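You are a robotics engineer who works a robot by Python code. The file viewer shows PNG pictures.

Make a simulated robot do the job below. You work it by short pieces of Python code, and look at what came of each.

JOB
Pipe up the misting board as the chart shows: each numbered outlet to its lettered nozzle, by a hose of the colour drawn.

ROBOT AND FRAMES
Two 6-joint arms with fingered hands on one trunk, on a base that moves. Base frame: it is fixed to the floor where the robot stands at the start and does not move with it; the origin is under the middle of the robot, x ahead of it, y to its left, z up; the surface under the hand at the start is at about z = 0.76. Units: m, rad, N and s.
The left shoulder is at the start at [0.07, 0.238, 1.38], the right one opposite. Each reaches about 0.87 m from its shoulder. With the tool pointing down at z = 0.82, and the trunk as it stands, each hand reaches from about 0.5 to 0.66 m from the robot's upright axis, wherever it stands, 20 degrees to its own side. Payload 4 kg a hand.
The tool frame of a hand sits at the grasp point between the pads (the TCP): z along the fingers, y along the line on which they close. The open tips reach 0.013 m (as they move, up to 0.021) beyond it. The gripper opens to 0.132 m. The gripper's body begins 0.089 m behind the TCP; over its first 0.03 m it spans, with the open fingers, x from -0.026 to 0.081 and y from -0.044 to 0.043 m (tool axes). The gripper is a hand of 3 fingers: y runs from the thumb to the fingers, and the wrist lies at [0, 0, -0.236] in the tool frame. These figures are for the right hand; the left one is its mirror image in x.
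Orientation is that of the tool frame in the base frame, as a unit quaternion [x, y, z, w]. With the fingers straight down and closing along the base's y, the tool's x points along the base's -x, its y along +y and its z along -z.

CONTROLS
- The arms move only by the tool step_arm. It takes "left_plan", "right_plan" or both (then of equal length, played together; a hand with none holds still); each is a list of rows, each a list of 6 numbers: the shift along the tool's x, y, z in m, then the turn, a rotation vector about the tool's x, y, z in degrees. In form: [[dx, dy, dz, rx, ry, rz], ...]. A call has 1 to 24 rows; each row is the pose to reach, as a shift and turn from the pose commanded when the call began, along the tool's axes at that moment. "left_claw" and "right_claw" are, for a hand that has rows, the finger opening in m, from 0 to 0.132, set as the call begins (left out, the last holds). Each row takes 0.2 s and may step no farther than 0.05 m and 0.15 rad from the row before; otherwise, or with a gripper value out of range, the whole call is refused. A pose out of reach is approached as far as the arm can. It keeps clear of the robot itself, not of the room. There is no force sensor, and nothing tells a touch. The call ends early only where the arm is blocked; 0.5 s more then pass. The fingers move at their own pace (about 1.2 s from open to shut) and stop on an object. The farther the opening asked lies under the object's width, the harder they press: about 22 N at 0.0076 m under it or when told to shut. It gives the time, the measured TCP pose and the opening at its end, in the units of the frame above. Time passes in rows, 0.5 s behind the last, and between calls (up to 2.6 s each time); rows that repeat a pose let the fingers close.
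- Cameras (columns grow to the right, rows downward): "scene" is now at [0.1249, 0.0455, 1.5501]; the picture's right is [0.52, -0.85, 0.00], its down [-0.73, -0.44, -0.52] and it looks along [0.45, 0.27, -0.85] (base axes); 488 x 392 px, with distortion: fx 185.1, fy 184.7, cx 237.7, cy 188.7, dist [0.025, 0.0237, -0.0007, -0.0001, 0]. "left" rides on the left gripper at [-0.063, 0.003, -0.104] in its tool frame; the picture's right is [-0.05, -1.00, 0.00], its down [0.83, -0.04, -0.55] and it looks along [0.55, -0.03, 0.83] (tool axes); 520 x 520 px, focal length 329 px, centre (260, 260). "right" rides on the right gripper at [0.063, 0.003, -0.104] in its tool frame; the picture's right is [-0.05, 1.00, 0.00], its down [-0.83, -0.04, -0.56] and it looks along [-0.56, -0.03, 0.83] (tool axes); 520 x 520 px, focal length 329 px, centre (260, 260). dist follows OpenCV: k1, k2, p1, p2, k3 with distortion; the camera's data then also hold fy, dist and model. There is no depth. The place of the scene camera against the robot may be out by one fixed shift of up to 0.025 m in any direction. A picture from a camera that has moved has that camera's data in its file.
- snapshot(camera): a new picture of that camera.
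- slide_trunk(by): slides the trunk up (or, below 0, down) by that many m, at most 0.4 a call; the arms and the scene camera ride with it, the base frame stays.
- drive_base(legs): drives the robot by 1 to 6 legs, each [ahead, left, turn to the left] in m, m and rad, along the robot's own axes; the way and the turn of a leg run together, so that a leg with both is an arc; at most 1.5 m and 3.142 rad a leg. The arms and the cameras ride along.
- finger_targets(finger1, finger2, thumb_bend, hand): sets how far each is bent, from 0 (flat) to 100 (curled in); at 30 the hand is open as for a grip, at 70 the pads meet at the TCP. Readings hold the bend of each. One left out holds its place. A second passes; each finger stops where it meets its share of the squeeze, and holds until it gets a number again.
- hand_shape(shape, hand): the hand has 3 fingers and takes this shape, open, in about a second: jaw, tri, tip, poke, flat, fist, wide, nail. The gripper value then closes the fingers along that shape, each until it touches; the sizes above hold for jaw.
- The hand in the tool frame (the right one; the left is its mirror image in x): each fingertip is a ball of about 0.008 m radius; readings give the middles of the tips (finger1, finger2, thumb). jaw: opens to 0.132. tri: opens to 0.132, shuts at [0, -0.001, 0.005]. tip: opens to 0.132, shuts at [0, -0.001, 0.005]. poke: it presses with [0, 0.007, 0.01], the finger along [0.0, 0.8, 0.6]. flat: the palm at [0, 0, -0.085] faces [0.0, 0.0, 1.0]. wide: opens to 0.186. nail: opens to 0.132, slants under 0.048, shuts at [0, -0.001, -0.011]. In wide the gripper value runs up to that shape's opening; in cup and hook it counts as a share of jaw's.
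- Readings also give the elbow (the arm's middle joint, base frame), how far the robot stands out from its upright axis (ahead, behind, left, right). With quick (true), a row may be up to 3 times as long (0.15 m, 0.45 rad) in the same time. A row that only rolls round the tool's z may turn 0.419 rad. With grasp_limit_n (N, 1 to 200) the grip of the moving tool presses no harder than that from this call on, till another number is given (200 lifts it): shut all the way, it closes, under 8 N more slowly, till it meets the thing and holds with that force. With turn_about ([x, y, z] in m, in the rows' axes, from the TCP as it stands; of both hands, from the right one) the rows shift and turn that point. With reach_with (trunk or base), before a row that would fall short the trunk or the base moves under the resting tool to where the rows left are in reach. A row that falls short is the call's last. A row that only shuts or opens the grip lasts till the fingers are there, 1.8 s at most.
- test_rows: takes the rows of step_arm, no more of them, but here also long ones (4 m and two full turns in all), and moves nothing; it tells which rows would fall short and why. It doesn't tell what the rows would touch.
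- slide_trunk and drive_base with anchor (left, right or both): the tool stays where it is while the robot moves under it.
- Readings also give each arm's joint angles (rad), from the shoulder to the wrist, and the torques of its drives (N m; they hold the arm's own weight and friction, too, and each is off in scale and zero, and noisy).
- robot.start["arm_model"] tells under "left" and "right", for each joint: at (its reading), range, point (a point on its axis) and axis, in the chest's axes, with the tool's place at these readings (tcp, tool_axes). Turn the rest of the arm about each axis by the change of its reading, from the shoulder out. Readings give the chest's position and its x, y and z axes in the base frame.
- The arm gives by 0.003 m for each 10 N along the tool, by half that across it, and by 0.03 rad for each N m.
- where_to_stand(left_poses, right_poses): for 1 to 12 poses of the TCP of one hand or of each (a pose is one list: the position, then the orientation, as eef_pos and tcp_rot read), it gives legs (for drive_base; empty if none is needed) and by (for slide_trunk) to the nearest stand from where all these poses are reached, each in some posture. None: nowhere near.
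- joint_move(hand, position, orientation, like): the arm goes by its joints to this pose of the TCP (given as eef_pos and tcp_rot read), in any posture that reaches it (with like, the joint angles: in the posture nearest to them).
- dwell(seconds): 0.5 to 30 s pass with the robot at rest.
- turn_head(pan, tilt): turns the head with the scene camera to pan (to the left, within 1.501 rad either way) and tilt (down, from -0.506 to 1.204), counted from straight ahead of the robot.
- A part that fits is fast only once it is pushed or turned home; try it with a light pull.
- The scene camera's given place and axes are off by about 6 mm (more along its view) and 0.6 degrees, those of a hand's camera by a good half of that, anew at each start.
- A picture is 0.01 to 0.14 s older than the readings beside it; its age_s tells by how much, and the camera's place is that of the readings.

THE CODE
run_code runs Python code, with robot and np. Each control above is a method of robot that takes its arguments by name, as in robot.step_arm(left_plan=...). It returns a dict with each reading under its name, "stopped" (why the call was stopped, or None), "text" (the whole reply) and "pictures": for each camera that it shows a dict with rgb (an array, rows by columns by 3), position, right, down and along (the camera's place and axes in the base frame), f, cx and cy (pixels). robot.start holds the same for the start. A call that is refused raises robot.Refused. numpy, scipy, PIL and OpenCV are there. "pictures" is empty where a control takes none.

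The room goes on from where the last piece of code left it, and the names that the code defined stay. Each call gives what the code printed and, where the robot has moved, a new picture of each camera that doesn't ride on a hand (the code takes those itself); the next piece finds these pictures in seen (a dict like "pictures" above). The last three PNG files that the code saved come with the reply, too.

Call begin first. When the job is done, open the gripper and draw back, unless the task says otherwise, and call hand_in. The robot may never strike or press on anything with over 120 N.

Request:
begin()

```text
The code runs in /workdir/runs/start0.
t: 0.0
left_eef_pos: [0.3726, 0.4064, 1.0669]
left_tcp_rot: [0.001, 1.0, 0.0, -0.001]
left_width: 0.132
left_shape: jaw
left_bend: [30.0, 30.0, 30.0]
left_fingertips: [[-0.0117, 0.0744, 0.0045], [0.0114, 0.0737, 0.0046], [-0.0001, -0.0747, 0.0037]]
left_joint angles: [-0.15, 1.393, 0.0, 2.157, 1.34, -1.543, 2.149]
left_joint torques: [6.71, 10.8, -0.74, 1.3, 0.1, -0.07, -0.15]
left_elbow: [0.0915, 0.5532, 1.3174]
right_eef_pos: [0.4329, -0.2362, 0.9026]
right_tcp_rot: [0.0, 1.0, -0.001, -0.001]
right_width: 0.1319
right_shape: jaw
right_bend: [30.0, 30.0, 30.0]
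right_fingertips: [[0.0119, 0.0742, 0.0042], [-0.012, 0.0743, 0.0054], [-0.0009, -0.0753, 0.0046]]
right_joint angles: [0.073, 0.0, 0.0, 1.838, 0.0, -1.911, -1.571]
right_joint torques: [10.89, -0.41, 0.32, 6.36, -0.17, 0.04, 0.03]
right_elbow: [0.126, -0.2371, 1.0628]
trunk travel left (down, up): [-0.825, 0.115]
robot x, y, heading: [0.0008, 0.0006, 0.0]
stands out: [0.47, 0.235, 0.628, 0.322]
chest position: [0.002, 0.0014, 1.3795]
chest axes: [[1.0, 0.0, -0.0017], [0.0, 1.0, -0.001], [0.0017, 0.001, 1.0]]
head pan, tilt: [0.548, 1.021]
at 0 s; pictures: scene
```

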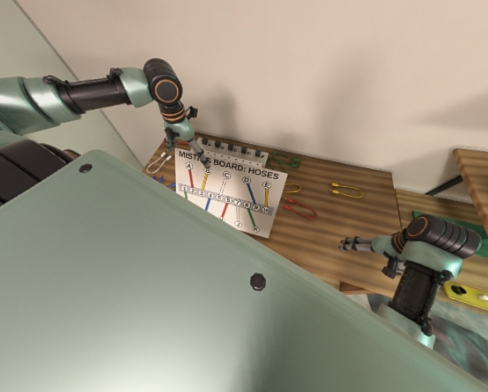

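```python
from PIL import Image
import json, os
print(robot.start.keys())
print(robot.start['arm_model'])
def save(p, name, scale=1):
    im=Image.fromarray(p['rgb'])
    if scale!=1: im=im.resize((int(im.width*scale),int(im.height*scale)),Image.LANCZOS)
    im.save(name)
for c in ['scene','left','right']:
    r=robot.snapshot(camera=c)
    p=r['pictures'][c]
    print(c,{k:v for k,v in p.items() if k!='rgb'})
    save(p,c+'.png',3 if c=='scene' else 2)
print(r['text'])
```

```text
dict_keys(['stopped', 'text', 't', 'left_eef_pos', 'left_tcp_rot', 'left_width', 'left_shape', 'left_bend', 'left_fingertips', 'left_joint angles', 'left_joint torques', 'left_elbow', 'right_eef_pos', 'right_tcp_rot', 'right_width', 'right_shape', 'right_bend', 'right_fingertips', 'right_joint angles', 'right_joint torques', 'right_elbow', 'trunk travel left (down, up)', 'robot x, y, heading', 'stands out', 'chest position', 'chest axes', 'head pan, tilt', 'pictures', 'arm_model'])
{'left': {'at': [-0.15027, 1.39365, 0.0, 2.15793, 1.34041, -1.54217, 2.1478], 'range': [[-1.15192, 2.96706], [-0.40143, 2.56563], [0.0, 0.0], [0.03491, 2.51327], [-2.86234, 2.86234], [-2.00713, 2.00713], [-3.00197, 3.00197]], 'point': [[0.0676, 0.1665, 0.0007], [0.0676, 0.2363, 0.0008], [0.0651, 0.331, -0.0159], [0.0888, 0.5519, -0.0592], [0.1892, 0.5214, -0.0687], [0.3689, 0.4044, -0.0746], [0.369, 0.4045, -0.1296]], 'axis': [[0.0, -1.0, -0.001], [0.989, 0.0001, -0.148], [0.0, 0.0, 0.0], [-0.1457, -0.1753, -0.9737], [-0.8379, 0.5452, 0.0272], [-0.5455, -0.8381, -0.0021], [-0.0023, -0.001, 1.0]], 'slides': [False, False, False, False, False, False, False], 'tcp': [0.3694, 0.4047, -0.3109], 'tool_axes': [[-1.0, 0.0, -0.0023], [0.0, 1.0, 0.001], [0.0023, 0.001, -1.0]]}, 'right': {'at': [0.074, 0.0, 0.0, 1.83801, 0.0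, -1.91114, -1.5708], 'range': [[-1.15192, 2.96706], [-0.40143, 2.56563], [0.0, 0.0], [0.03491, 2.51327], [-2.86234, 2.86234], [-2.00713, 2.00713], [-3.00197, 3.00197]], 'point': [[0.0676, -0.1692, 0.0004], [0.0676, -0.239, 0.0003], [0.0749, -0.239, -0.0956], [0.1217, -0.2387, -0.317], [0.2268, -0.2388, -0.3113], [0.4288, -0.2388, -0.2392], [0.429, -0.2388, -0.2942]], 'axis': [[0.0, -1.0, -0.001], [-0.9971, 0.0001, -0.0756], [0.0, 0.0, 0.0], [0.0, -1.0, -0.001], [0.9418, -0.0003, 0.3362], [0.0, -1.0, -0.0009], [0.0026, 0.0009, -1.0]], 'slides': [False, False, False, False, False, False, False], 'tcp': [0.4295, -0.2386, -0.4755], 'tool_axes': [[-1.0, 0.0001, -0.0026], [0.0001, 1.0, 0.0009], [0.0026, 0.0009, -1.0]]}}
scene {'position': array([0.1249, 0.0455, 1.5501]), 'right': array([ 0.5203, -0.854 ,  0.    ]), 'down': array([-0.7288, -0.444 , -0.5213]), 'along': array([ 0.4451,  0.2713, -0.8534]), 'f': 185.1, 'cx': 237.7, 'cy': 188.7, 'fy': 184.7, 'dist': array([ 0.025 ,  0.0237, -0.0007, -0.0001,  0.    ]), 'model': 'radial', 'age_s': 0.042}
left {'position': array([0.4359, 0.4098, 1.1692]), 'right': array([ 5.260e-02, -9.986e-01, -3.000e-04]), 'down': array([-0.8306, -0.0439,  0.5551]), 'along': array([-0.5544, -0.0289, -0.8317]), 'f': 328.8, 'cx': 260.0, 'cy': 260.0, 'age_s': 0.039}
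right {'position': array([ 0.369 , -0.2346,  1.0059]), 'right': array([ 0.0517,  0.9986, -0.001 ]), 'down': array([ 0.8306, -0.0425,  0.5553]), 'along': array([ 0.5545, -0.0295, -0.8317]), 'f': 328.8, 'cx': 260.0, 'cy': 260.0, 'age_s': 0.05}
taken
at 0 s; pictures: scene.png, left.png, right.png
```

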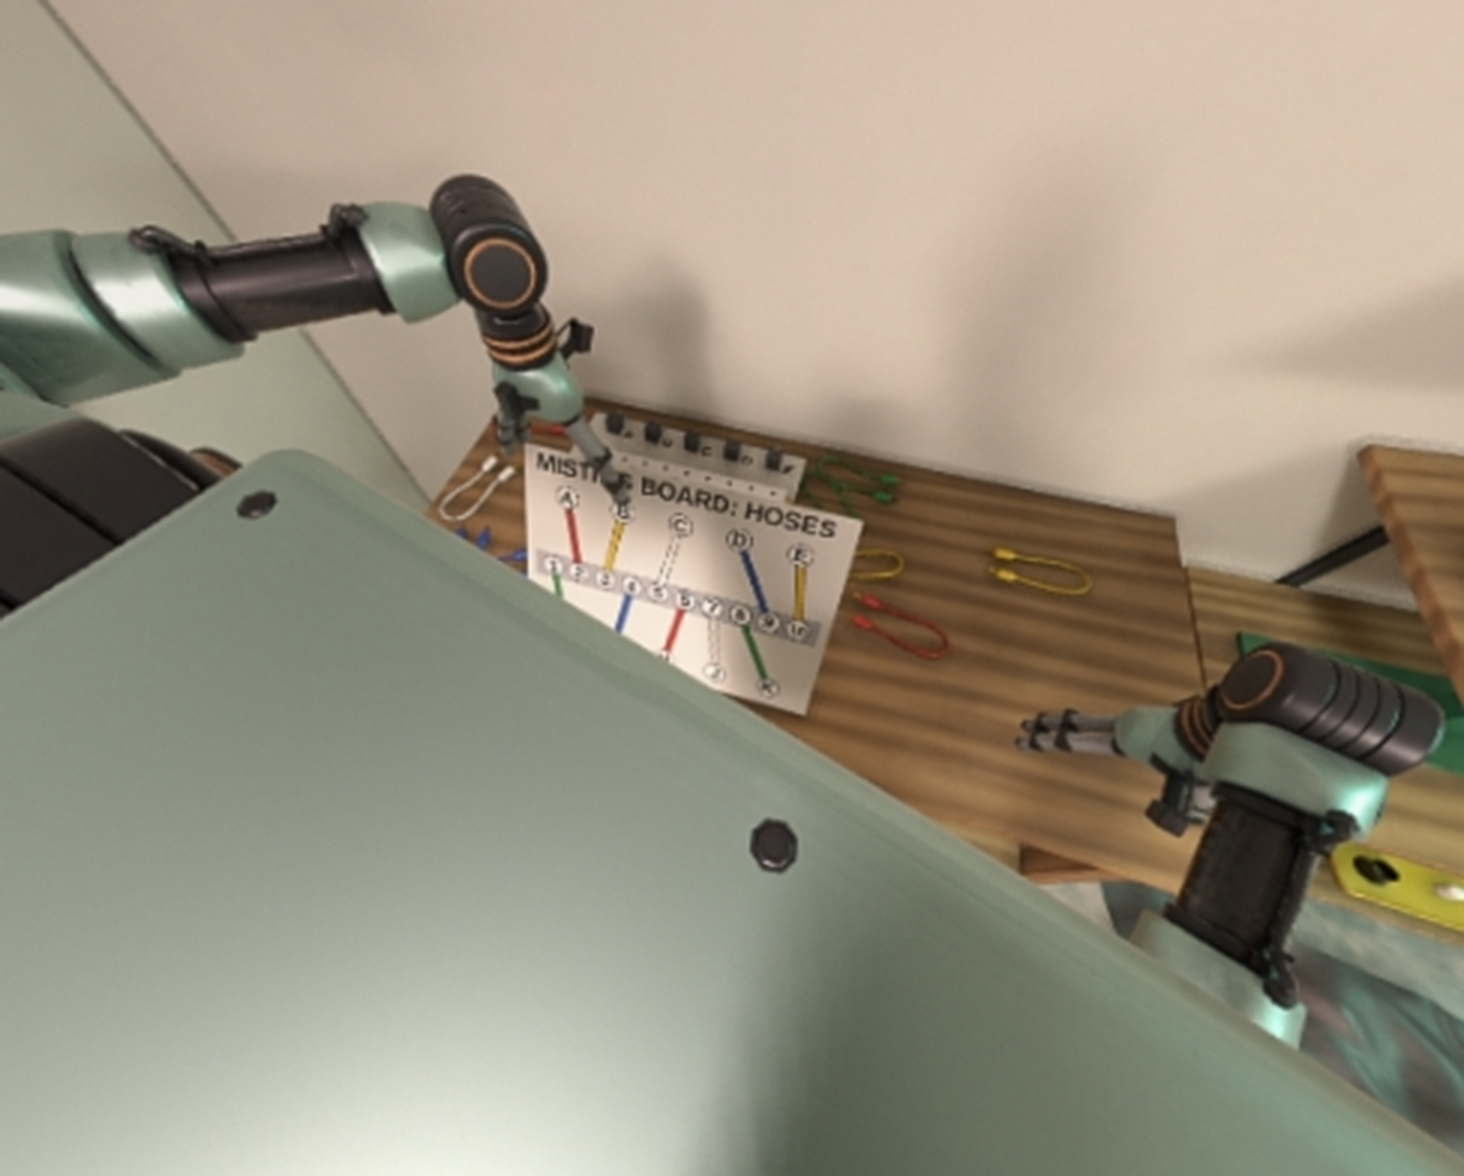

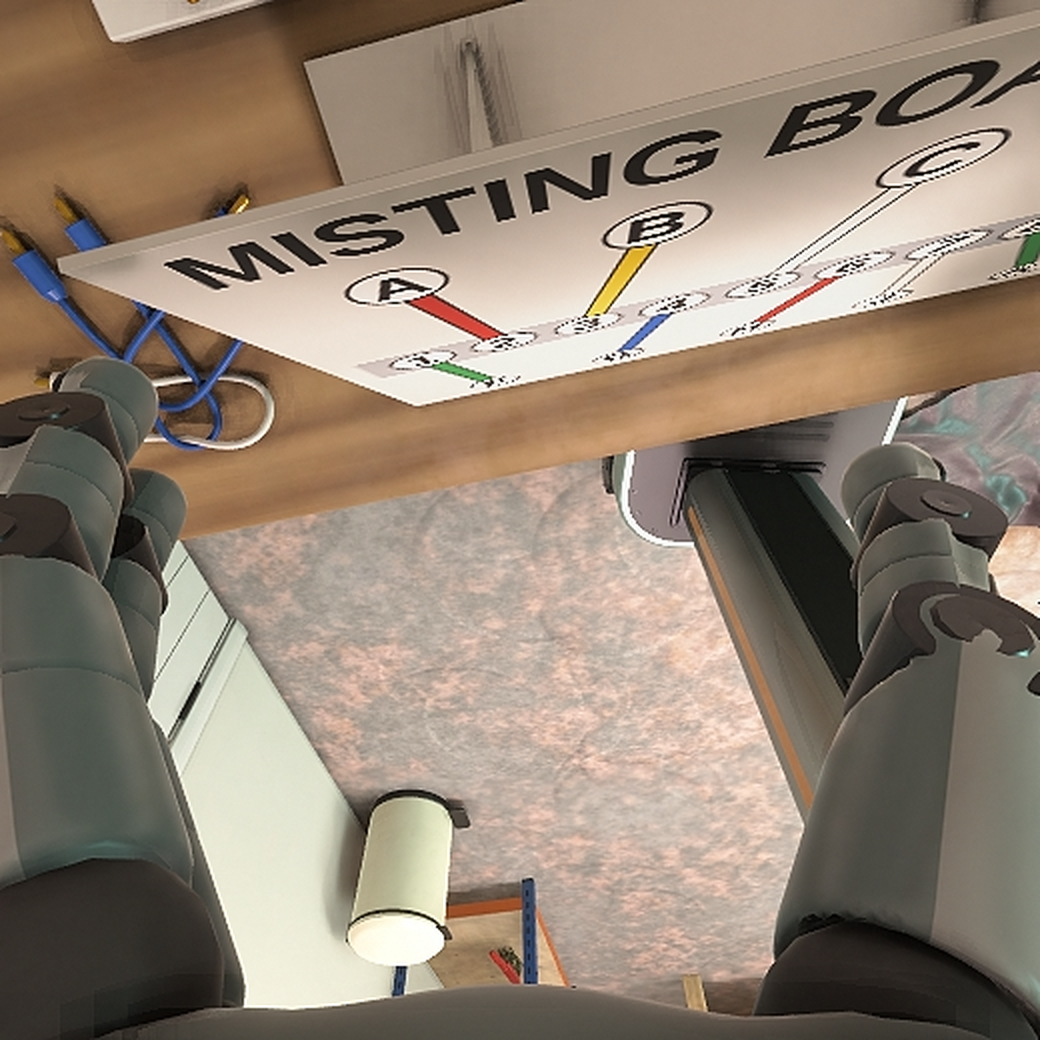

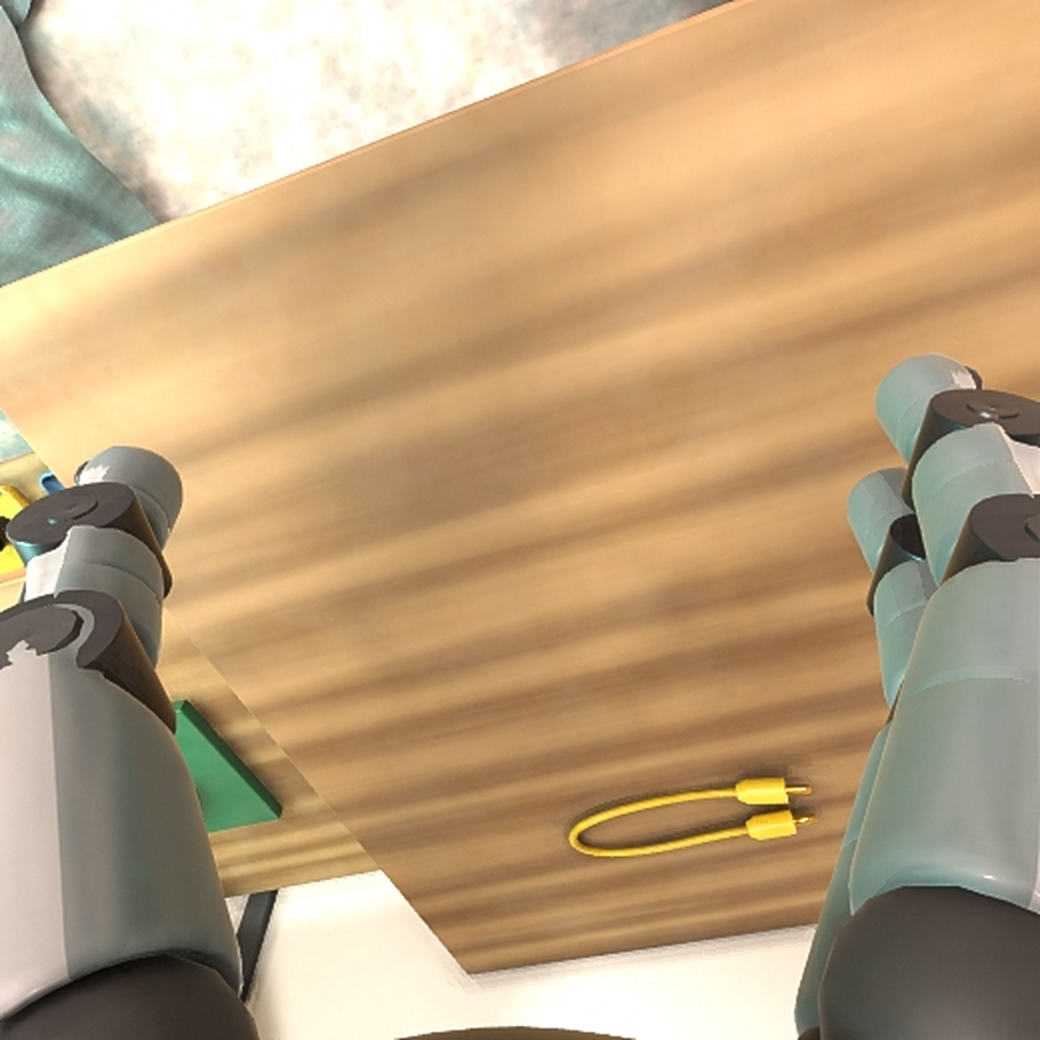

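```python
import time, cv2, pickle
from scipy.spatial.transform import Rotation as Rot, Slerp
np.set_printoptions(precision=4, suppress=True, linewidth=160)
def ray(p,u,v):
    if 'dist' in p and p.get('dist') is not None:
        K=np.array([[p['f'],0,p['cx']],[0,p.get('fy',p['f']),p['cy']],[0,0,1.]])
        x,y=cv2.undistortPoints(np.array([[[u,v]]],float),K,np.array(p['dist'],float))[0,0]
    else:
        x=(u-p['cx'])/p['f']; y=(v-p['cy'])/p['f']
    d=np.array(p['along'])+x*np.array(p['right'])+y*np.array(p['down'])
    return np.array(p['position'],float), d/np.linalg.norm(d)
def onz(p,u,v,z=0.76):
    o,d=ray(p,u,v); return o+d*(z-o[2])/d[2]
def proj(p,X):
    X=np.atleast_2d(np.array(X,float))-np.array(p['position'])
    c=np.stack([X@np.array(p['right']),X@np.array(p['down']),X@np.array(p['along'])],1)
    x=c[:,0]/c[:,2]; y=c[:,1]/c[:,2]
    if 'dist' in p and p.get('dist') is not None:
        k1,k2,p1,p2,k3=p['dist']; r2=x*x+y*y; g=1+k1*r2+k2*r2**2+k3*r2**3
        x,y=x*g+2*p1*x*y+p2*(r2+2*x*x), y*g+p1*(r2+2*y*y)+2*p2*x*y
    return np.stack([p['cx']+p['f']*x,p['cy']+p.get('fy',p['f'])*y],1)
def tri(obs):
    A=np.zeros((3,3));b=np.zeros(3)
    for p,u,v in obs:
        o,d=ray(p,u,v); M=np.eye(3)-np.outer(d,d); A+=M; b+=M@o
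    X=np.linalg.solve(A,b)
    return X,[np.round(proj(p,X)[0]-[u,v],1) for p,u,v in obs]
s0=robot.snapshot(camera='scene')['pictures']['scene']
l0=robot.snapshot(camera='left')['pictures']['left']
r0=robot.snapshot(camera='right')['pictures']['right']
for n,(u,v) in dict(tblFR=(1173,518),tblFL=(590,398),chartBR=(805,712),yel=(1005,553),yel2=(1005,575),red=(868,603),green=(885,480),white=(488,462),blue=(520,555),boardFR=(806,458),boardFL=(595,413),edge=(1020,840)).items():
    print(n,onz(s0,u/3,v/3))
print(onz(r0,0,287/2),onz(r0,740/2,0),onz(r0,470/2,973/2),onz(r0,760/2,790/2))
print(onz(l0,190/2,540/2),onz(l0,1040/2,372/2),onz(l0,418/2,405/2),onz(l0,305/2,62/2),onz(l0,112/2,42/2))
print(tri([(s0,1005/3,575/3),(r0,760/2,790/2)]))
print(tri([(s0,527/3,445/3),(l0,58/2,262/2)]))
r=robot.turn_head(pan=0.3,tilt=0.7)
print(r['text'])
```

```text
tblFR [ 1.0288 -0.3257  0.76  ]
tblFL [0.7496 0.7196 0.76  ]
chartBR [0.3957 0.0563 0.76  ]
yel [ 0.8136 -0.1081  0.76  ]
yel2 [ 0.7709 -0.1205  0.76  ]
red [0.6066 0.0491 0.76  ]
green [0.8595 0.1238 0.76  ]
white [0.5131 0.775  0.76  ]
blue [0.3867 0.5854 0.76  ]
boardFR [0.833  0.2716 0.76  ]
boardFL [0.7208 0.6848 0.76  ]
edge [ 0.3916 -0.2454  0.76  ]
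[ 0.4215 -0.427   0.76  ] [ 0.3526 -0.1692  0.76  ] [ 0.9838 -0.3084  0.76  ] [ 0.7412 -0.1054  0.76  ]
[0.1315 0.6463 0.76  ] [0.2965 0.064  0.76  ] [0.252  0.4687 0.76  ] [0.4382 0.52   0.76  ] [0.4414 0.6161 0.76  ]
(array([ 0.7534, -0.1108,  0.7645]), [array([-2.7,  1.3]), array([-4.8,  9.3])])
(array([0.4092, 0.4788, 1.0612]), [array([-0.5, -0.3]), array([ 5.8, -1.7])])
t: 1.2
left_eef_pos: [0.3726, 0.4061, 1.0666]
left_tcp_rot: [0.001, 1.0, 0.0, -0.001]
left_width: 0.132
left_shape: jaw
left_bend: [30.0, 30.0, 30.0]
left_fingertips: [[-0.0117, 0.0744, 0.0045], [0.0114, 0.0737, 0.0046], [-0.0001, -0.0747, 0.0037]]
left_joint angles: [-0.147, 1.384, 0.0, 2.157, 1.337, -1.552, 2.145]
left_joint torques: [6.17, 11.13, -0.78, 1.62, 0.08, 0.03, -0.12]
left_elbow: [0.0953, 0.5521, 1.3148]
right_eef_pos: [0.433, -0.2358, 0.903]
right_tcp_rot: [0.0, 1.0, -0.001, -0.001]
right_width: 0.1319
right_shape: jaw
right_bend: [30.0, 30.0, 30.0]
right_fingertips: [[0.0119, 0.0742, 0.0042], [-0.012, 0.0743, 0.0054], [-0.0009, -0.0753, 0.0046]]
right_joint angles: [0.075, -0.002, 0.0, 1.838, -0.003, -1.913, -1.573]
right_joint torques: [10.83, -0.43, 0.38, 6.41, -0.18, 0.04, 0.02]
right_elbow: [0.1231, -0.2377, 1.0608]
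trunk travel left (down, up): [-0.825, 0.115]
robot x, y, heading: [0.0008, 0.0006, 0.0]
stands out: [0.47, 0.235, 0.628, 0.322]
chest position: [0.002, 0.0014, 1.3795]
chest axes: [[1.0, 0.0, -0.0017], [0.0, 1.0, -0.001], [0.0017, 0.001, 1.0]]
head pan, tilt: [0.3, 0.702]
at 1 s; pictures: scene
```

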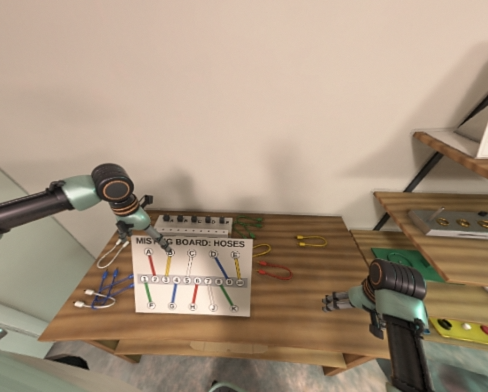

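```python
s1=seen['scene']
def crop(p,box,name,scale=4):
    im=Image.fromarray(p['rgb']).crop(box); im=im.resize((int(im.width*scale),int(im.height*scale)),Image.BICUBIC); im.save(name)
crop(s1,(20,180,400,380),'a.png',4)
crop(s1,(120,205,270,325),'b.png',8)
print({k:v for k,v in s1.items() if k!='rgb'})
```

```text
{'position': array([0.1564, 0.0337, 1.5812]), 'right': array([ 0.2959, -0.9552,  0.0005]), 'down': array([-0.6176, -0.1916, -0.7628]), 'along': array([ 0.7288,  0.2254, -0.6466]), 'f': 185.1, 'cx': 237.7, 'cy': 188.7, 'fy': 184.7, 'dist': array([ 0.025 ,  0.0237, -0.0007, -0.0001,  0.    ]), 'model': 'radial', 'age_s': 0.049}
at 1 s; pictures: a.png, b.png
```

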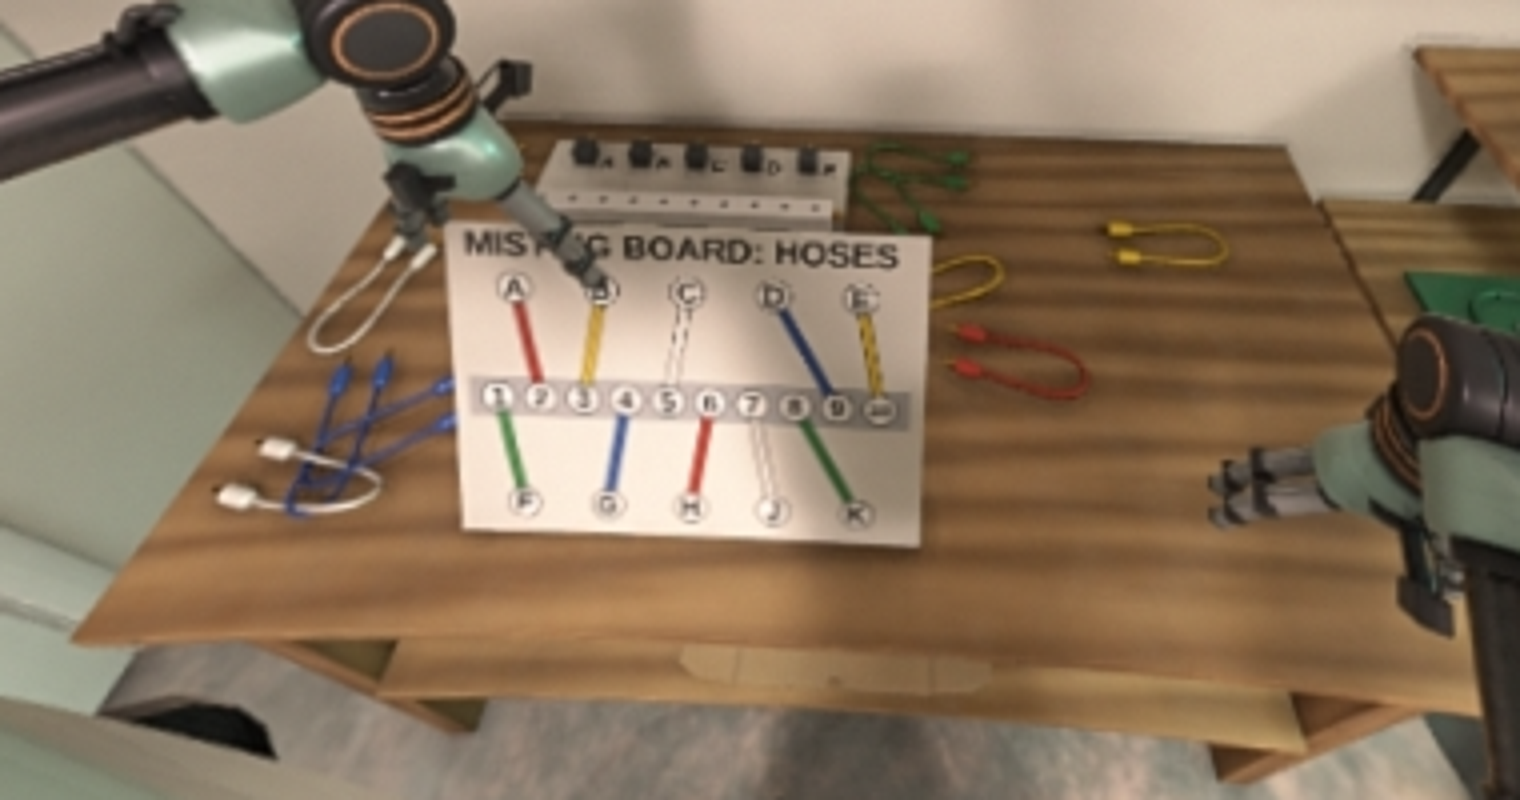

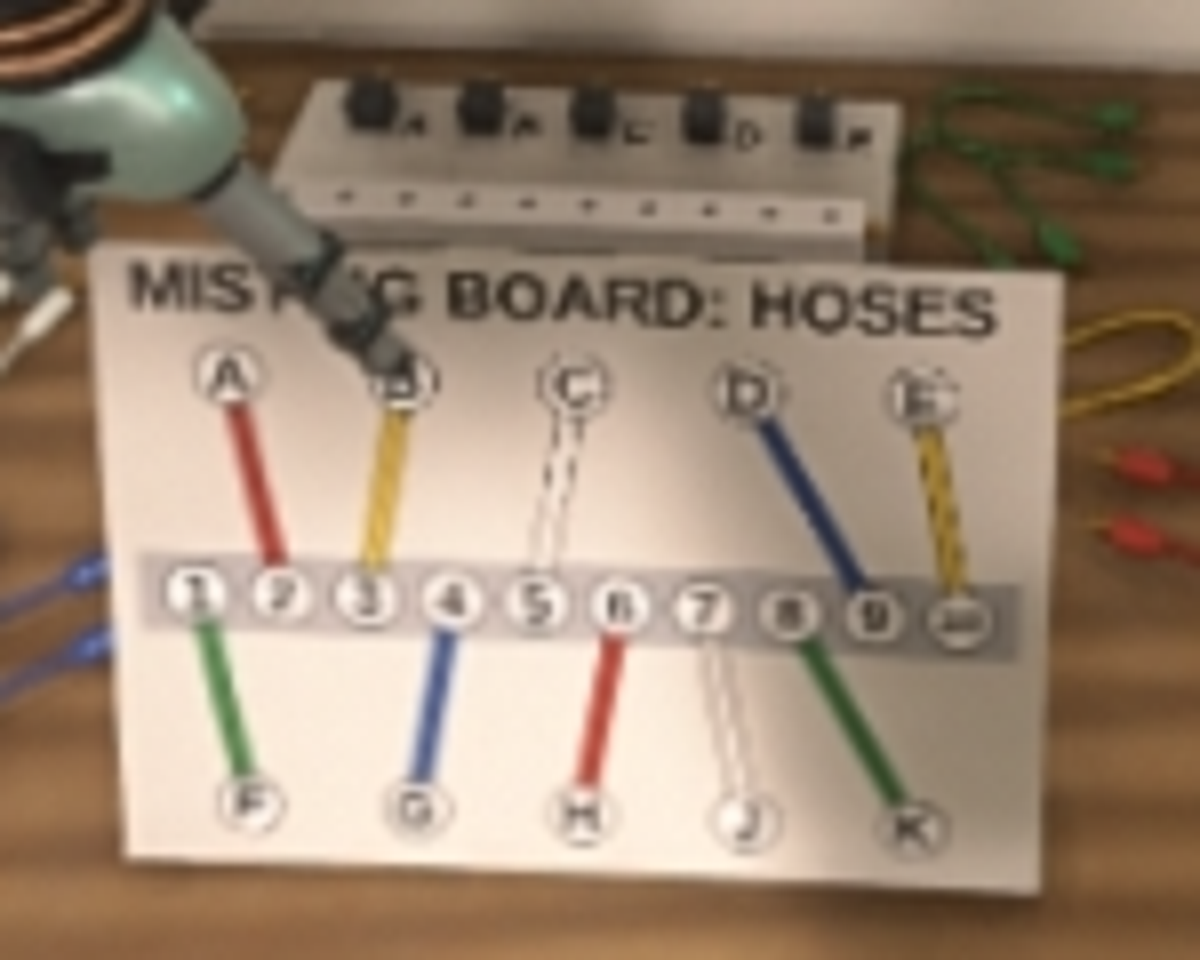

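```python
views=[]
for pan,tilt in [(1.2,0.6),(-0.6,0.7),(0.26,1.0)]:
    r=robot.turn_head(pan=pan,tilt=tilt)
    p=r['pictures']['scene'] if r['pictures'] else robot.snapshot(camera='scene')['pictures']['scene']
    views.append(p)
for i,p in enumerate(views): save(p,f'v{i}.png',2.5)
```

```text
at 7 s; pictures: scene, v0.png, v1.png, v2.png
```

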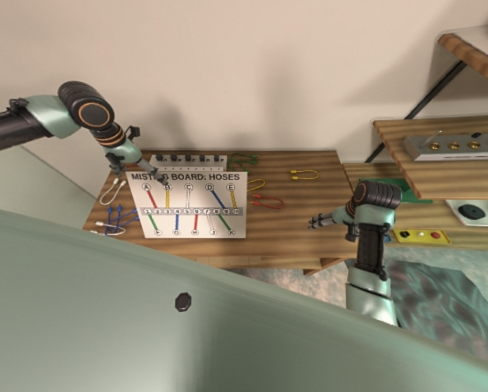

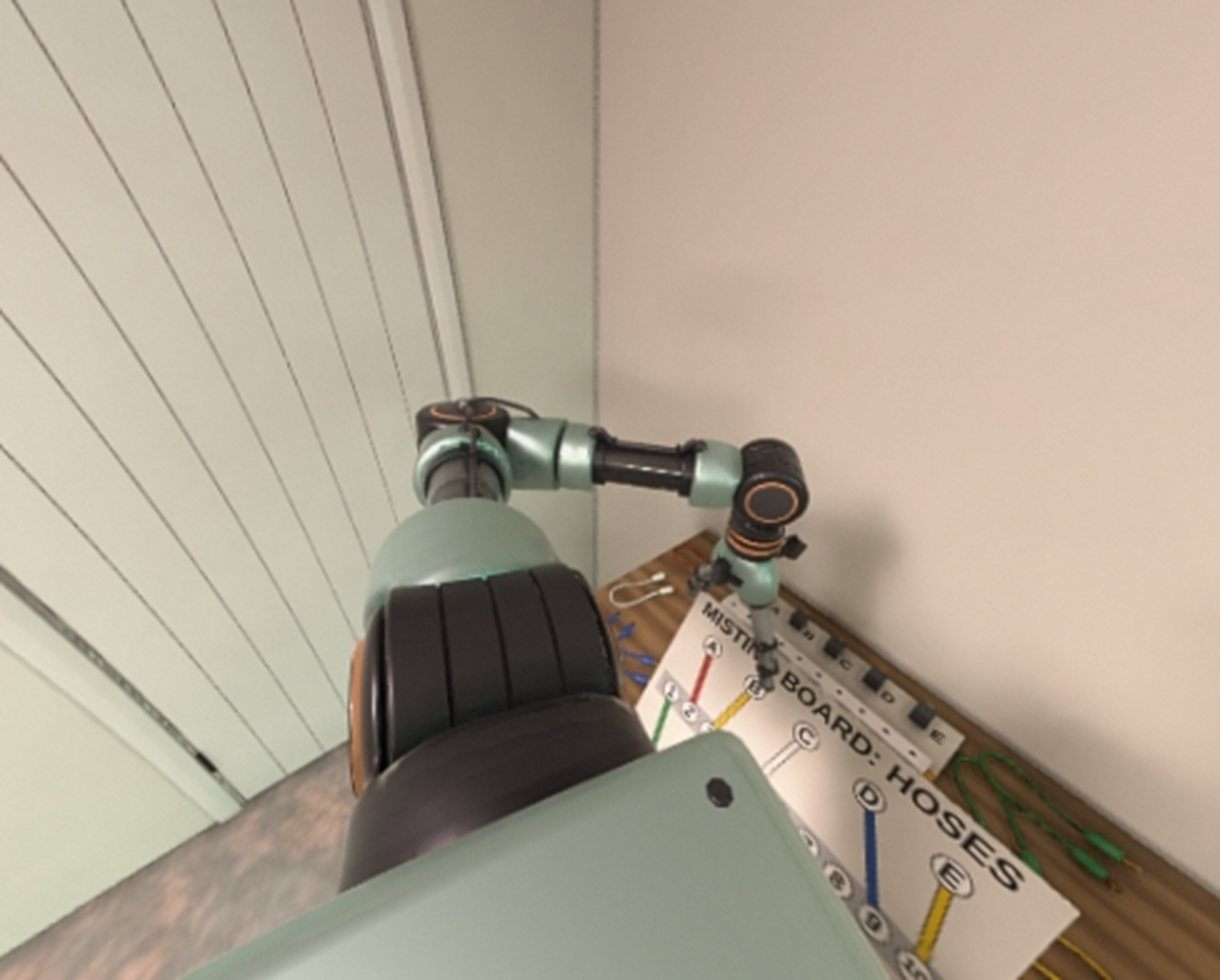

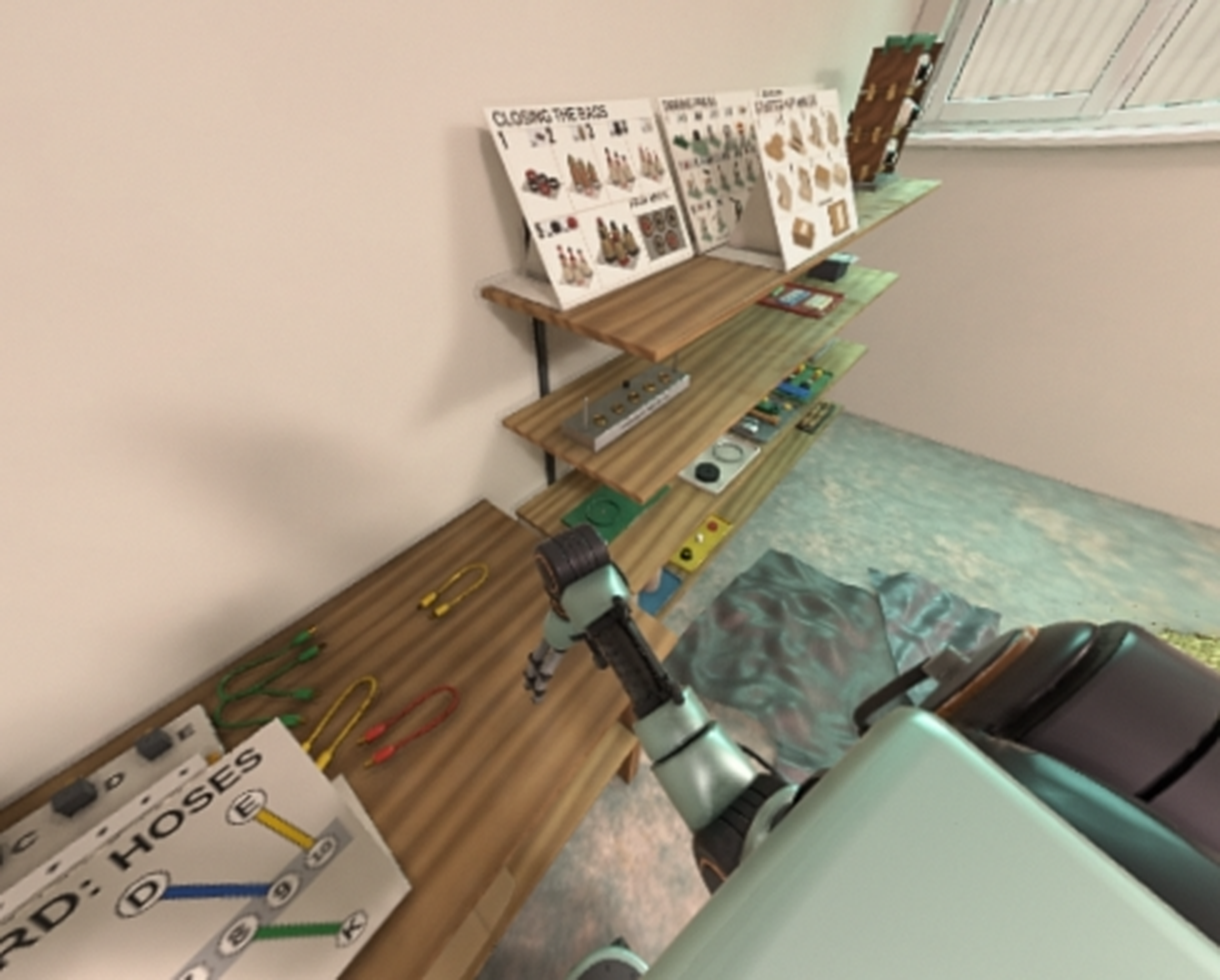

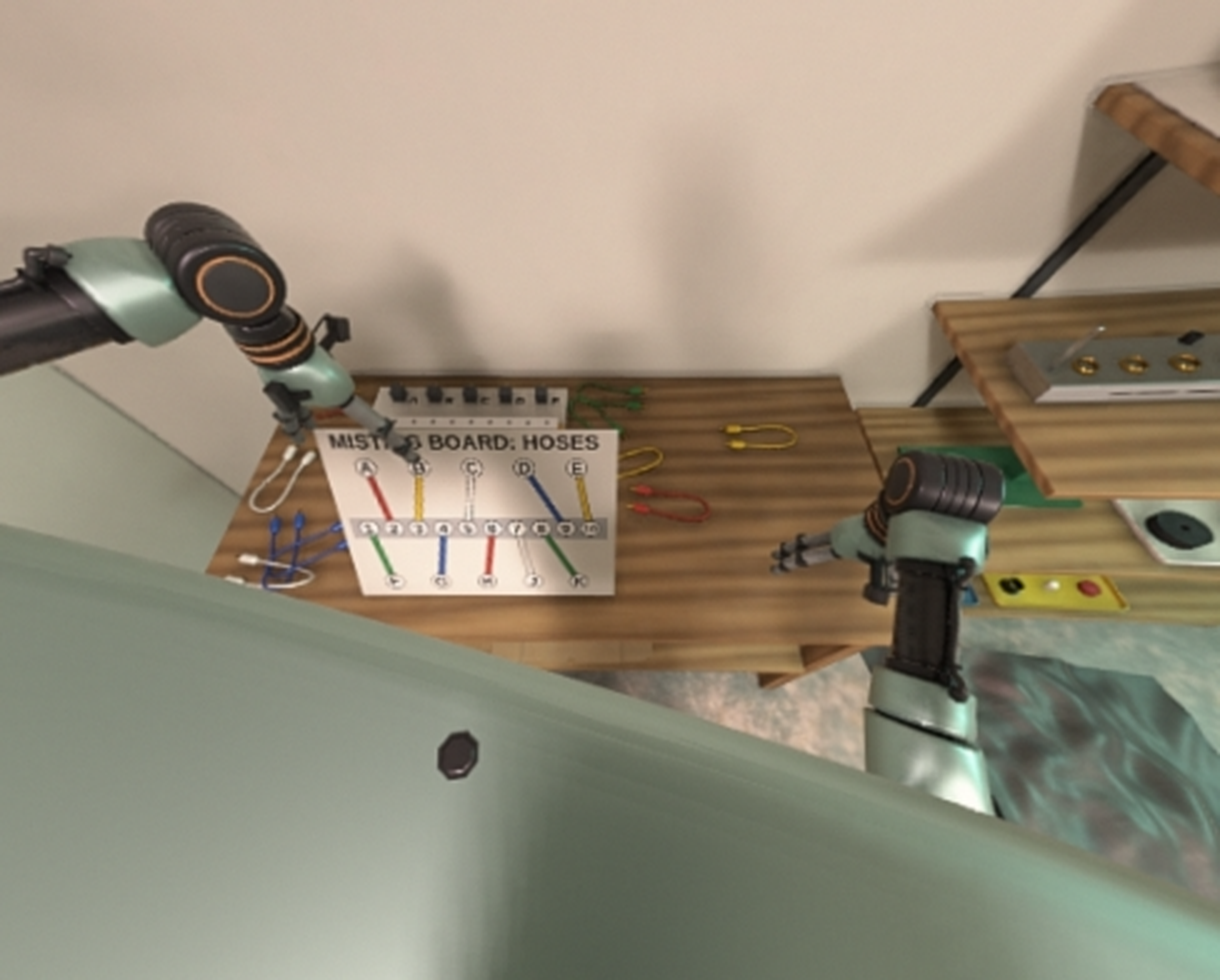

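```python
lib = r'''
import numpy as np, cv2, pickle, time
from PIL import Image, ImageDraw
from scipy.spatial.transform import Rotation as Rot, Slerp
from scipy.optimize import least_squares
AM=robot.start['arm_model']
S={}   # last readings
CMD={}
def upd(r):
    for k,v in r.items():
        if k not in('pictures','text'): S[k]=v
    return r
def meas(h): return np.array(S[h+'_eef_pos'],float), Rot.from_quat(S[h+'_tcp_rot']).as_matrix()
def sync(h): CMD[h]=meas(h)
def rodr(a,t):
    K=np.array([[0,-a[2],a[1]],[a[2],0,-a[0]],[-a[1],a[0],0]]); return np.eye(3)+np.sin(t)*K+(1-np.cos(t))*K@K
_M={}
for _h in AM:
    m=AM[_h]; ax=np.array(m['axis'],float); n=np.linalg.norm(ax,axis=1); n[n==0]=1
    _M[_h]=dict(at=np.array(m['at']),ax=ax/n[:,None],pt=np.array(m['point']),tcp=np.array(m['tcp']),R=Rot.from_matrix(np.array(m['tool_axes']).T).as_matrix(),rng=np.array(m['range']))
def fkc(h,q,full=False):
    m=_M[h]; R=np.eye(3); t=np.zeros(3); pts=[];axs=[]
    for i in range(7):
        pts.append(R@m['pt'][i]+t); axs.append(R@m['ax'][i])
        if i==2: continue
        Ri=rodr(m['ax'][i],q[i]-m['at'][i]); ti=m['pt'][i]-Ri@m['pt'][i]
        t=R@ti+t; R=R@Ri
    if full: return R@m['tcp']+t,R@m['R'],np.array(pts),np.array(axs)
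    return R@m['tcp']+t,R@m['R']
def chest():
    return np.array(S['chest position'],float), Rot.from_matrix(np.array(S['chest axes'],float).T).as_matrix()
def fk(h,q,ch=None):
    c,Rc=ch or chest(); p,R,pts,axs=fkc(h,q,True); return c+Rc@p,Rc@R,c+pts@Rc.T
JI=[0,1,3,4,5,6]
def ik(h,p,R,q0,ch=None,it=40):
    c,Rc=ch or chest(); p=Rc.T@(np.array(p)-c); R=Rc.T@R; q=np.array(q0,float); rng=_M[h]['rng']
    for _ in range(it):
        pp,RR,pts,axs=fkc(h,q,True)
        e=np.r_[p-pp,0.3*Rot.from_matrix(R@RR.T).as_rotvec()]
        if np.linalg.norm(e)<1e-5: break
        J=np.vstack([np.cross(axs[JI],pp-pts[JI]).T,0.3*axs[JI].T])
        dq=J.T@np.linalg.solve(J@J.T+1e-4*np.eye(6),e); s=np.abs(dq).max()
        if s>0.4: dq*=0.4/s
        q[JI]+=dq; q=np.clip(q,rng[:,0],rng[:,1])
    return q,np.linalg.norm(e)
def margin(h,q):
    rng=_M[h]['rng']; return np.minimum(q-rng[:,0],rng[:,1]-q)[JI].min()
def ikall(h,p,R,ch=None,n=24):
    rng=_M[h]['rng']; rs=np.random.RandomState(0); out=[]
    for i in range(n):
        q,e=ik(h,p,R,rs.uniform(rng[:,0],rng[:,1]),ch,60)
        if e<2e-4 and not any(np.abs(q-o).max()<0.05 for o in out): out.append(q)
    return out
def rows_for(h,wps,dp=0.04,dr=0.12):
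    """absolute waypoints -> list of absolute poses"""
    p0,R0=CMD[h]; out=[]
    for p1,R1 in wps:
        p1=np.array(p1,float); rv=Rot.from_matrix(R0.T@R1).as_rotvec()
        n=max(1,int(np.ceil(max(np.linalg.norm(p1-p0)/dp,np.linalg.norm(rv)/dr))))
        for i in range(1,n+1): out.append((p0+(p1-p0)*i/n,R0@Rot.from_rotvec(rv*i/n).as_matrix()))
        p0,R0=p1,R1
    return out
def rel(h,poses):
    p0,R0=CMD[h]
    return [[float(x) for x in np.r_[R0.T@(p-p0),np.degrees(Rot.from_matrix(R0.T@R).as_rotvec())]] for p,R in poses]
class Stop(Exception): pass
def play(h,poses,claw=None,strict=True,**kw):
    r=None
    for i in range(0,len(poses),24):
        ch=poses[i:i+24]; a={h+'_plan':rel(h,ch)}
        if claw is not None and i==0: a[h+'_claw']=float(claw)
        r=upd(robot.step_arm(**a,**kw)); CMD[h]=ch[-1]
        if r['stopped']:
            print('STOPPED',r['stopped']); sync(h)
            if strict: raise Stop(r['text'])
            break
    return r
def go(h,p=None,R=None,claw=None,dp=0.04,dr=0.12,hold=0,**kw):
    p=CMD[h][0] if p is None else np.array(p,float); R=CMD[h][1] if R is None else R
    ps=rows_for(h,[(p,R)],dp,dr); ps+= [ps[-1]]*hold
    return play(h,ps,claw,**kw)
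def err(h):
    p,R=meas(h); return np.round((p-CMD[h][0])*1000,1), np.round(np.degrees(Rot.from_matrix(R@CMD[h][1].T).as_rotvec()),2)
def snap(c):
    r=robot.snapshot(camera=c); p=r['pictures'][c]
    if c!='scene': p['tcp']=meas(c)
    return p
'''
open('lib1.py','w').write(lib); exec(lib)
upd(robot.dwell(seconds=0.5))
for h in ['left','right']:
    sync(h); p,R,pts=fk(h,S[h+'_joint angles']); print(p,meas(h)[0],Rot.from_matrix(R.T@meas(h)[1]).as_rotvec()); print(pts)
# table frame from scene pictures
p=views[2]
for n,(u,v) in dict(BR=(840,377),Bl=(360,375),Fm=(800,644),Fl=(540,640),chBL=(364,594),chBR=(614,596)).items(): print(n,onz(p,u/2.5,v/2.5))
for n,(u,v) in dict(BR=(1283,147),Bl=(520,120),FL=(73,641),Fr=(1400,706),chBL=(463,527),chBR=(919,546)).items(): print(n,onz(s1,20+u/4,180+v/4))
print(robot.test_rows(right_plan=[[0,0,-0.3,0,0,0]])['text'])
```

```text
[0.3702 0.4055 1.0669] [0.3726 0.4061 1.0666] [-0.0012 -0.0007  0.0014]
[[0.0696 0.1679 1.3799]
 [0.0696 0.2377 1.3799]
 [0.067  0.3322 1.3622]
 [0.0905 0.5527 1.3167]
 [0.1909 0.5223 1.3076]
 [0.3709 0.4057 1.3032]
 [0.3707 0.4057 1.2482]]
[ 0.4307 -0.2373  0.9039] [ 0.433  -0.2358  0.903 ] [0.0011 0.002  0.0012]
[[ 0.0696 -0.1678  1.38  ]
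 [ 0.0696 -0.2376  1.3799]
 [ 0.0768 -0.2375  1.284 ]
 [ 0.1235 -0.237   1.0626]
 [ 0.2286 -0.2371  1.0682]
 [ 0.4306 -0.2371  1.1402]
 [ 0.4307 -0.2372  1.0852]]
BR [ 1.0229 -0.3281  0.76  ]
Bl [0.743  0.7467 0.76  ]
Fm [ 0.3894 -0.2556  0.76  ]
Fl [0.2848 0.1551 0.76  ]
chBL [0.2811 0.4721 0.76  ]
chBR [0.387  0.0547 0.76  ]
BR [ 1.0183 -0.3221  0.76  ]
Bl [0.7366 0.7637 0.76  ]
FL [0.1384 0.7219 0.76  ]
Fr [ 0.4086 -0.334   0.76  ]
chBL [0.2788 0.4745 0.76  ]
chBR [0.3866 0.0574 0.76  ]
right hand would fall short: row 1 (row 1: joint 5 at its end (1 is at the shoulder); short by 0.267 m and 0.0 rad; no clear posture reaches the last pose from here; it does with the base 0.071 m ahead and 0.071 to the left; it does with the tool turned by [0.524, 0.0, 0.0] rad about the base axes; with reach_with the robot looks for a place from which the rows are in reach)
right fingertips at the last pose, as now bent (base frame): [[0.42, -0.164, 1.198], [0.444, -0.164, 1.198], [0.432, -0.313, 1.199]]
at 7 s; pictures: scene
```

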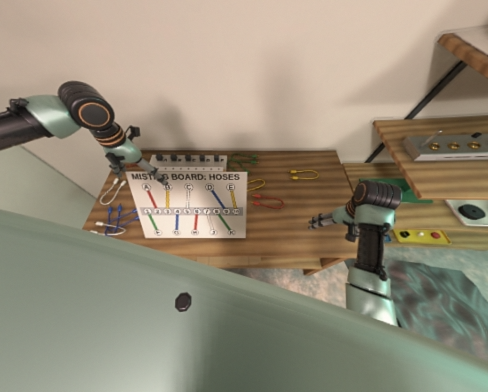

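```python
lib2=r'''
TH=0.252
U=np.array([np.cos(TH),np.sin(TH),0]);V=np.array([-np.sin(TH),np.cos(TH),0]);Z=np.array([0,0,1.])
RT=np.stack([U,V,Z],1)
def W(u,v=None,z=None): return RT@(np.array(u,float) if v is None else np.array([u,v,z],float))
def T(p): return np.array(p,float)@RT
CAM={}
def camcal(h,p):
    t,R=p['tcp']; Rc=np.stack([p['right'],p['down'],p['along']],1)
    CAM[h]=(R.T@(p['position']-t),Rot.from_matrix(R.T@Rc).as_matrix())
def campose(h,pos,along,down):
    a=np.array(along,float);a/=np.linalg.norm(a);d=np.array(down,float);d-=a*(d@a);d/=np.linalg.norm(d);r=np.cross(d,a)
    Rc=np.stack([r,d,a],1); R=Rc@CAM[h][1].T
    return np.array(pos,float)-R@CAM[h][0],R
def quat(R): return [float(x) for x in Rot.from_matrix(R).as_quat()]
def trace(h,poses,q0=None,ch=None,verbose=True):
    q=np.array(S[h+'_joint angles'] if q0 is None else q0,float); worst=0;mm=9;qs=[]
    for p,R in poses:
        q,e=ik(h,p,R,q,ch); worst=max(worst,e); mm=min(mm,margin(h,q)); qs.append(q.copy())
    if verbose: print('worst err %.4f min margin %.2f'%(worst,mm),'q',q, 'maxstep',np.abs(np.diff(np.array(qs),axis=0)).max().round(2) if len(qs)>1 else 0)
    return worst,mm,qs
'''
open('lib2.py','w').write(lib2); exec(lib2)
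for h in ['left','right']:
    camcal(h,snap(h)); print(CAM[h])
upd(robot.slide_trunk(by=0.11)); sync('left'); sync('right')
print(meas('left')[0],S['chest position'])
for dn in [U,-U,V,-V]:
  for al in [-Z, -Z+0.3*U]:
    p,R=campose('left',W(0.60,0.25,1.27),al,dn)
    print(T(dn),T(p),[q.round(2) for q in ikall('left',p,R,n=10)])
```

```text
(array([-0.0632,  0.0035, -0.1023]), array([[-0.0545,  0.831 ,  0.5536],
       [-0.9985, -0.045 , -0.0308],
       [-0.0007, -0.5544,  0.8322]]))
(array([ 0.064 ,  0.0015, -0.1032]), array([[-0.0517, -0.83  , -0.5553],
       [ 0.9987, -0.043 , -0.0287],
       [-0.    , -0.556 ,  0.8312]]))
[0.3729 0.4074 1.176 ] [0.0019, 0.0015, 1.4876]
[1. 0. 0.] [0.5959 0.25   1.1498] []
[1. 0. 0.] [0.6307 0.25   1.1537] []
[-1. -0.  0.] [0.6041 0.25   1.1498] [array([ 0.03,  0.67,  0.  ,  2.07, -2.7 ,  1.49, -1.09]), array([ 0.04,  0.67,  0.  ,  2.07,  0.44, -1.49,  2.05]), array([-0.85,  2.47,  0.  ,  2.07, -2.73,  0.51,  0.68]), array([-0.85,  2.47,  0.  ,  2.07,  0.41, -0.51, -2.46])]
[-1. -0.  0.] [0.6384 0.25   1.156 ] [array([-0.99,  2.5 ,  0.  ,  2.06, -0.01, -0.83, -2.07]), array([-0.07,  0.64,  0.  ,  2.06,  0.21, -1.14,  2.1 ])]
[0. 1. 0.] [0.6    0.2459 1.1498] [array([ 0.37,  0.77,  0.  ,  1.43, -1.81,  1.71, -2.93]), array([ 0.37,  0.77,  0.  ,  1.42,  1.33, -1.71,  0.21])]
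[0. 1. 0.] [0.6345 0.2459 1.1548] [array([ 0.27,  0.84,  0.  ,  1.52,  1.35, -1.41,  0.09]), array([-0.97,  2.3 ,  0.  ,  1.52, -2.74, -0.57, -0.97])]
[-0. -1.  0.] [0.6    0.2541 1.1498] []
[-0. -1.  0.] [0.6346 0.2541 1.1548] [array([0.46, 0.08, 0.  , 1.62, 2.54, 1.89, 0.01])]
at 9 s; pictures: scene
```

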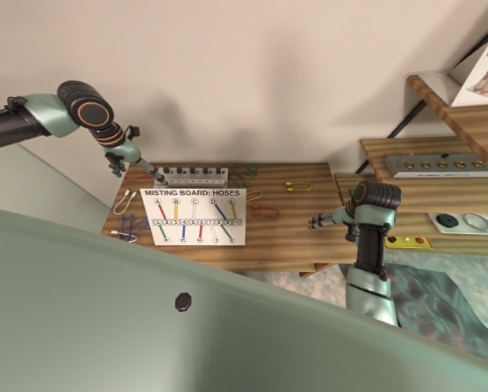

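```python
p,R=campose('left',W(0.66,0.25,1.27),-Z+0.1*U,-U)
ps=rows_for('left',[(p,R)])
w,mm,qs=trace('left',ps)
print(T(fk('left',qs[-1])[2]))
if w<1e-3:
    play('left',ps); print(err('left'))
    L1=snap('left'); save(L1,'a.png',2.5)
```

```text
worst err 0.0000 min margin 0.31 q [ 0.1921  0.5439  0.      1.8531  0.3302 -1.3634  1.8968] maxstep 0.18
[[0.1092 0.1454 1.488 ]
 [0.1266 0.213  1.488 ]
 [0.1542 0.2572 1.4072]
 [0.2471 0.3532 1.2244]
 [0.3474 0.3277 1.244 ]
 [0.5261 0.2498 1.3334]
 [0.561  0.2498 1.2909]]
(array([-0.5, -2.6,  2.1]), array([ 0.03, -0.11,  0.01]))
at 11 s; pictures: scene, a.png
```

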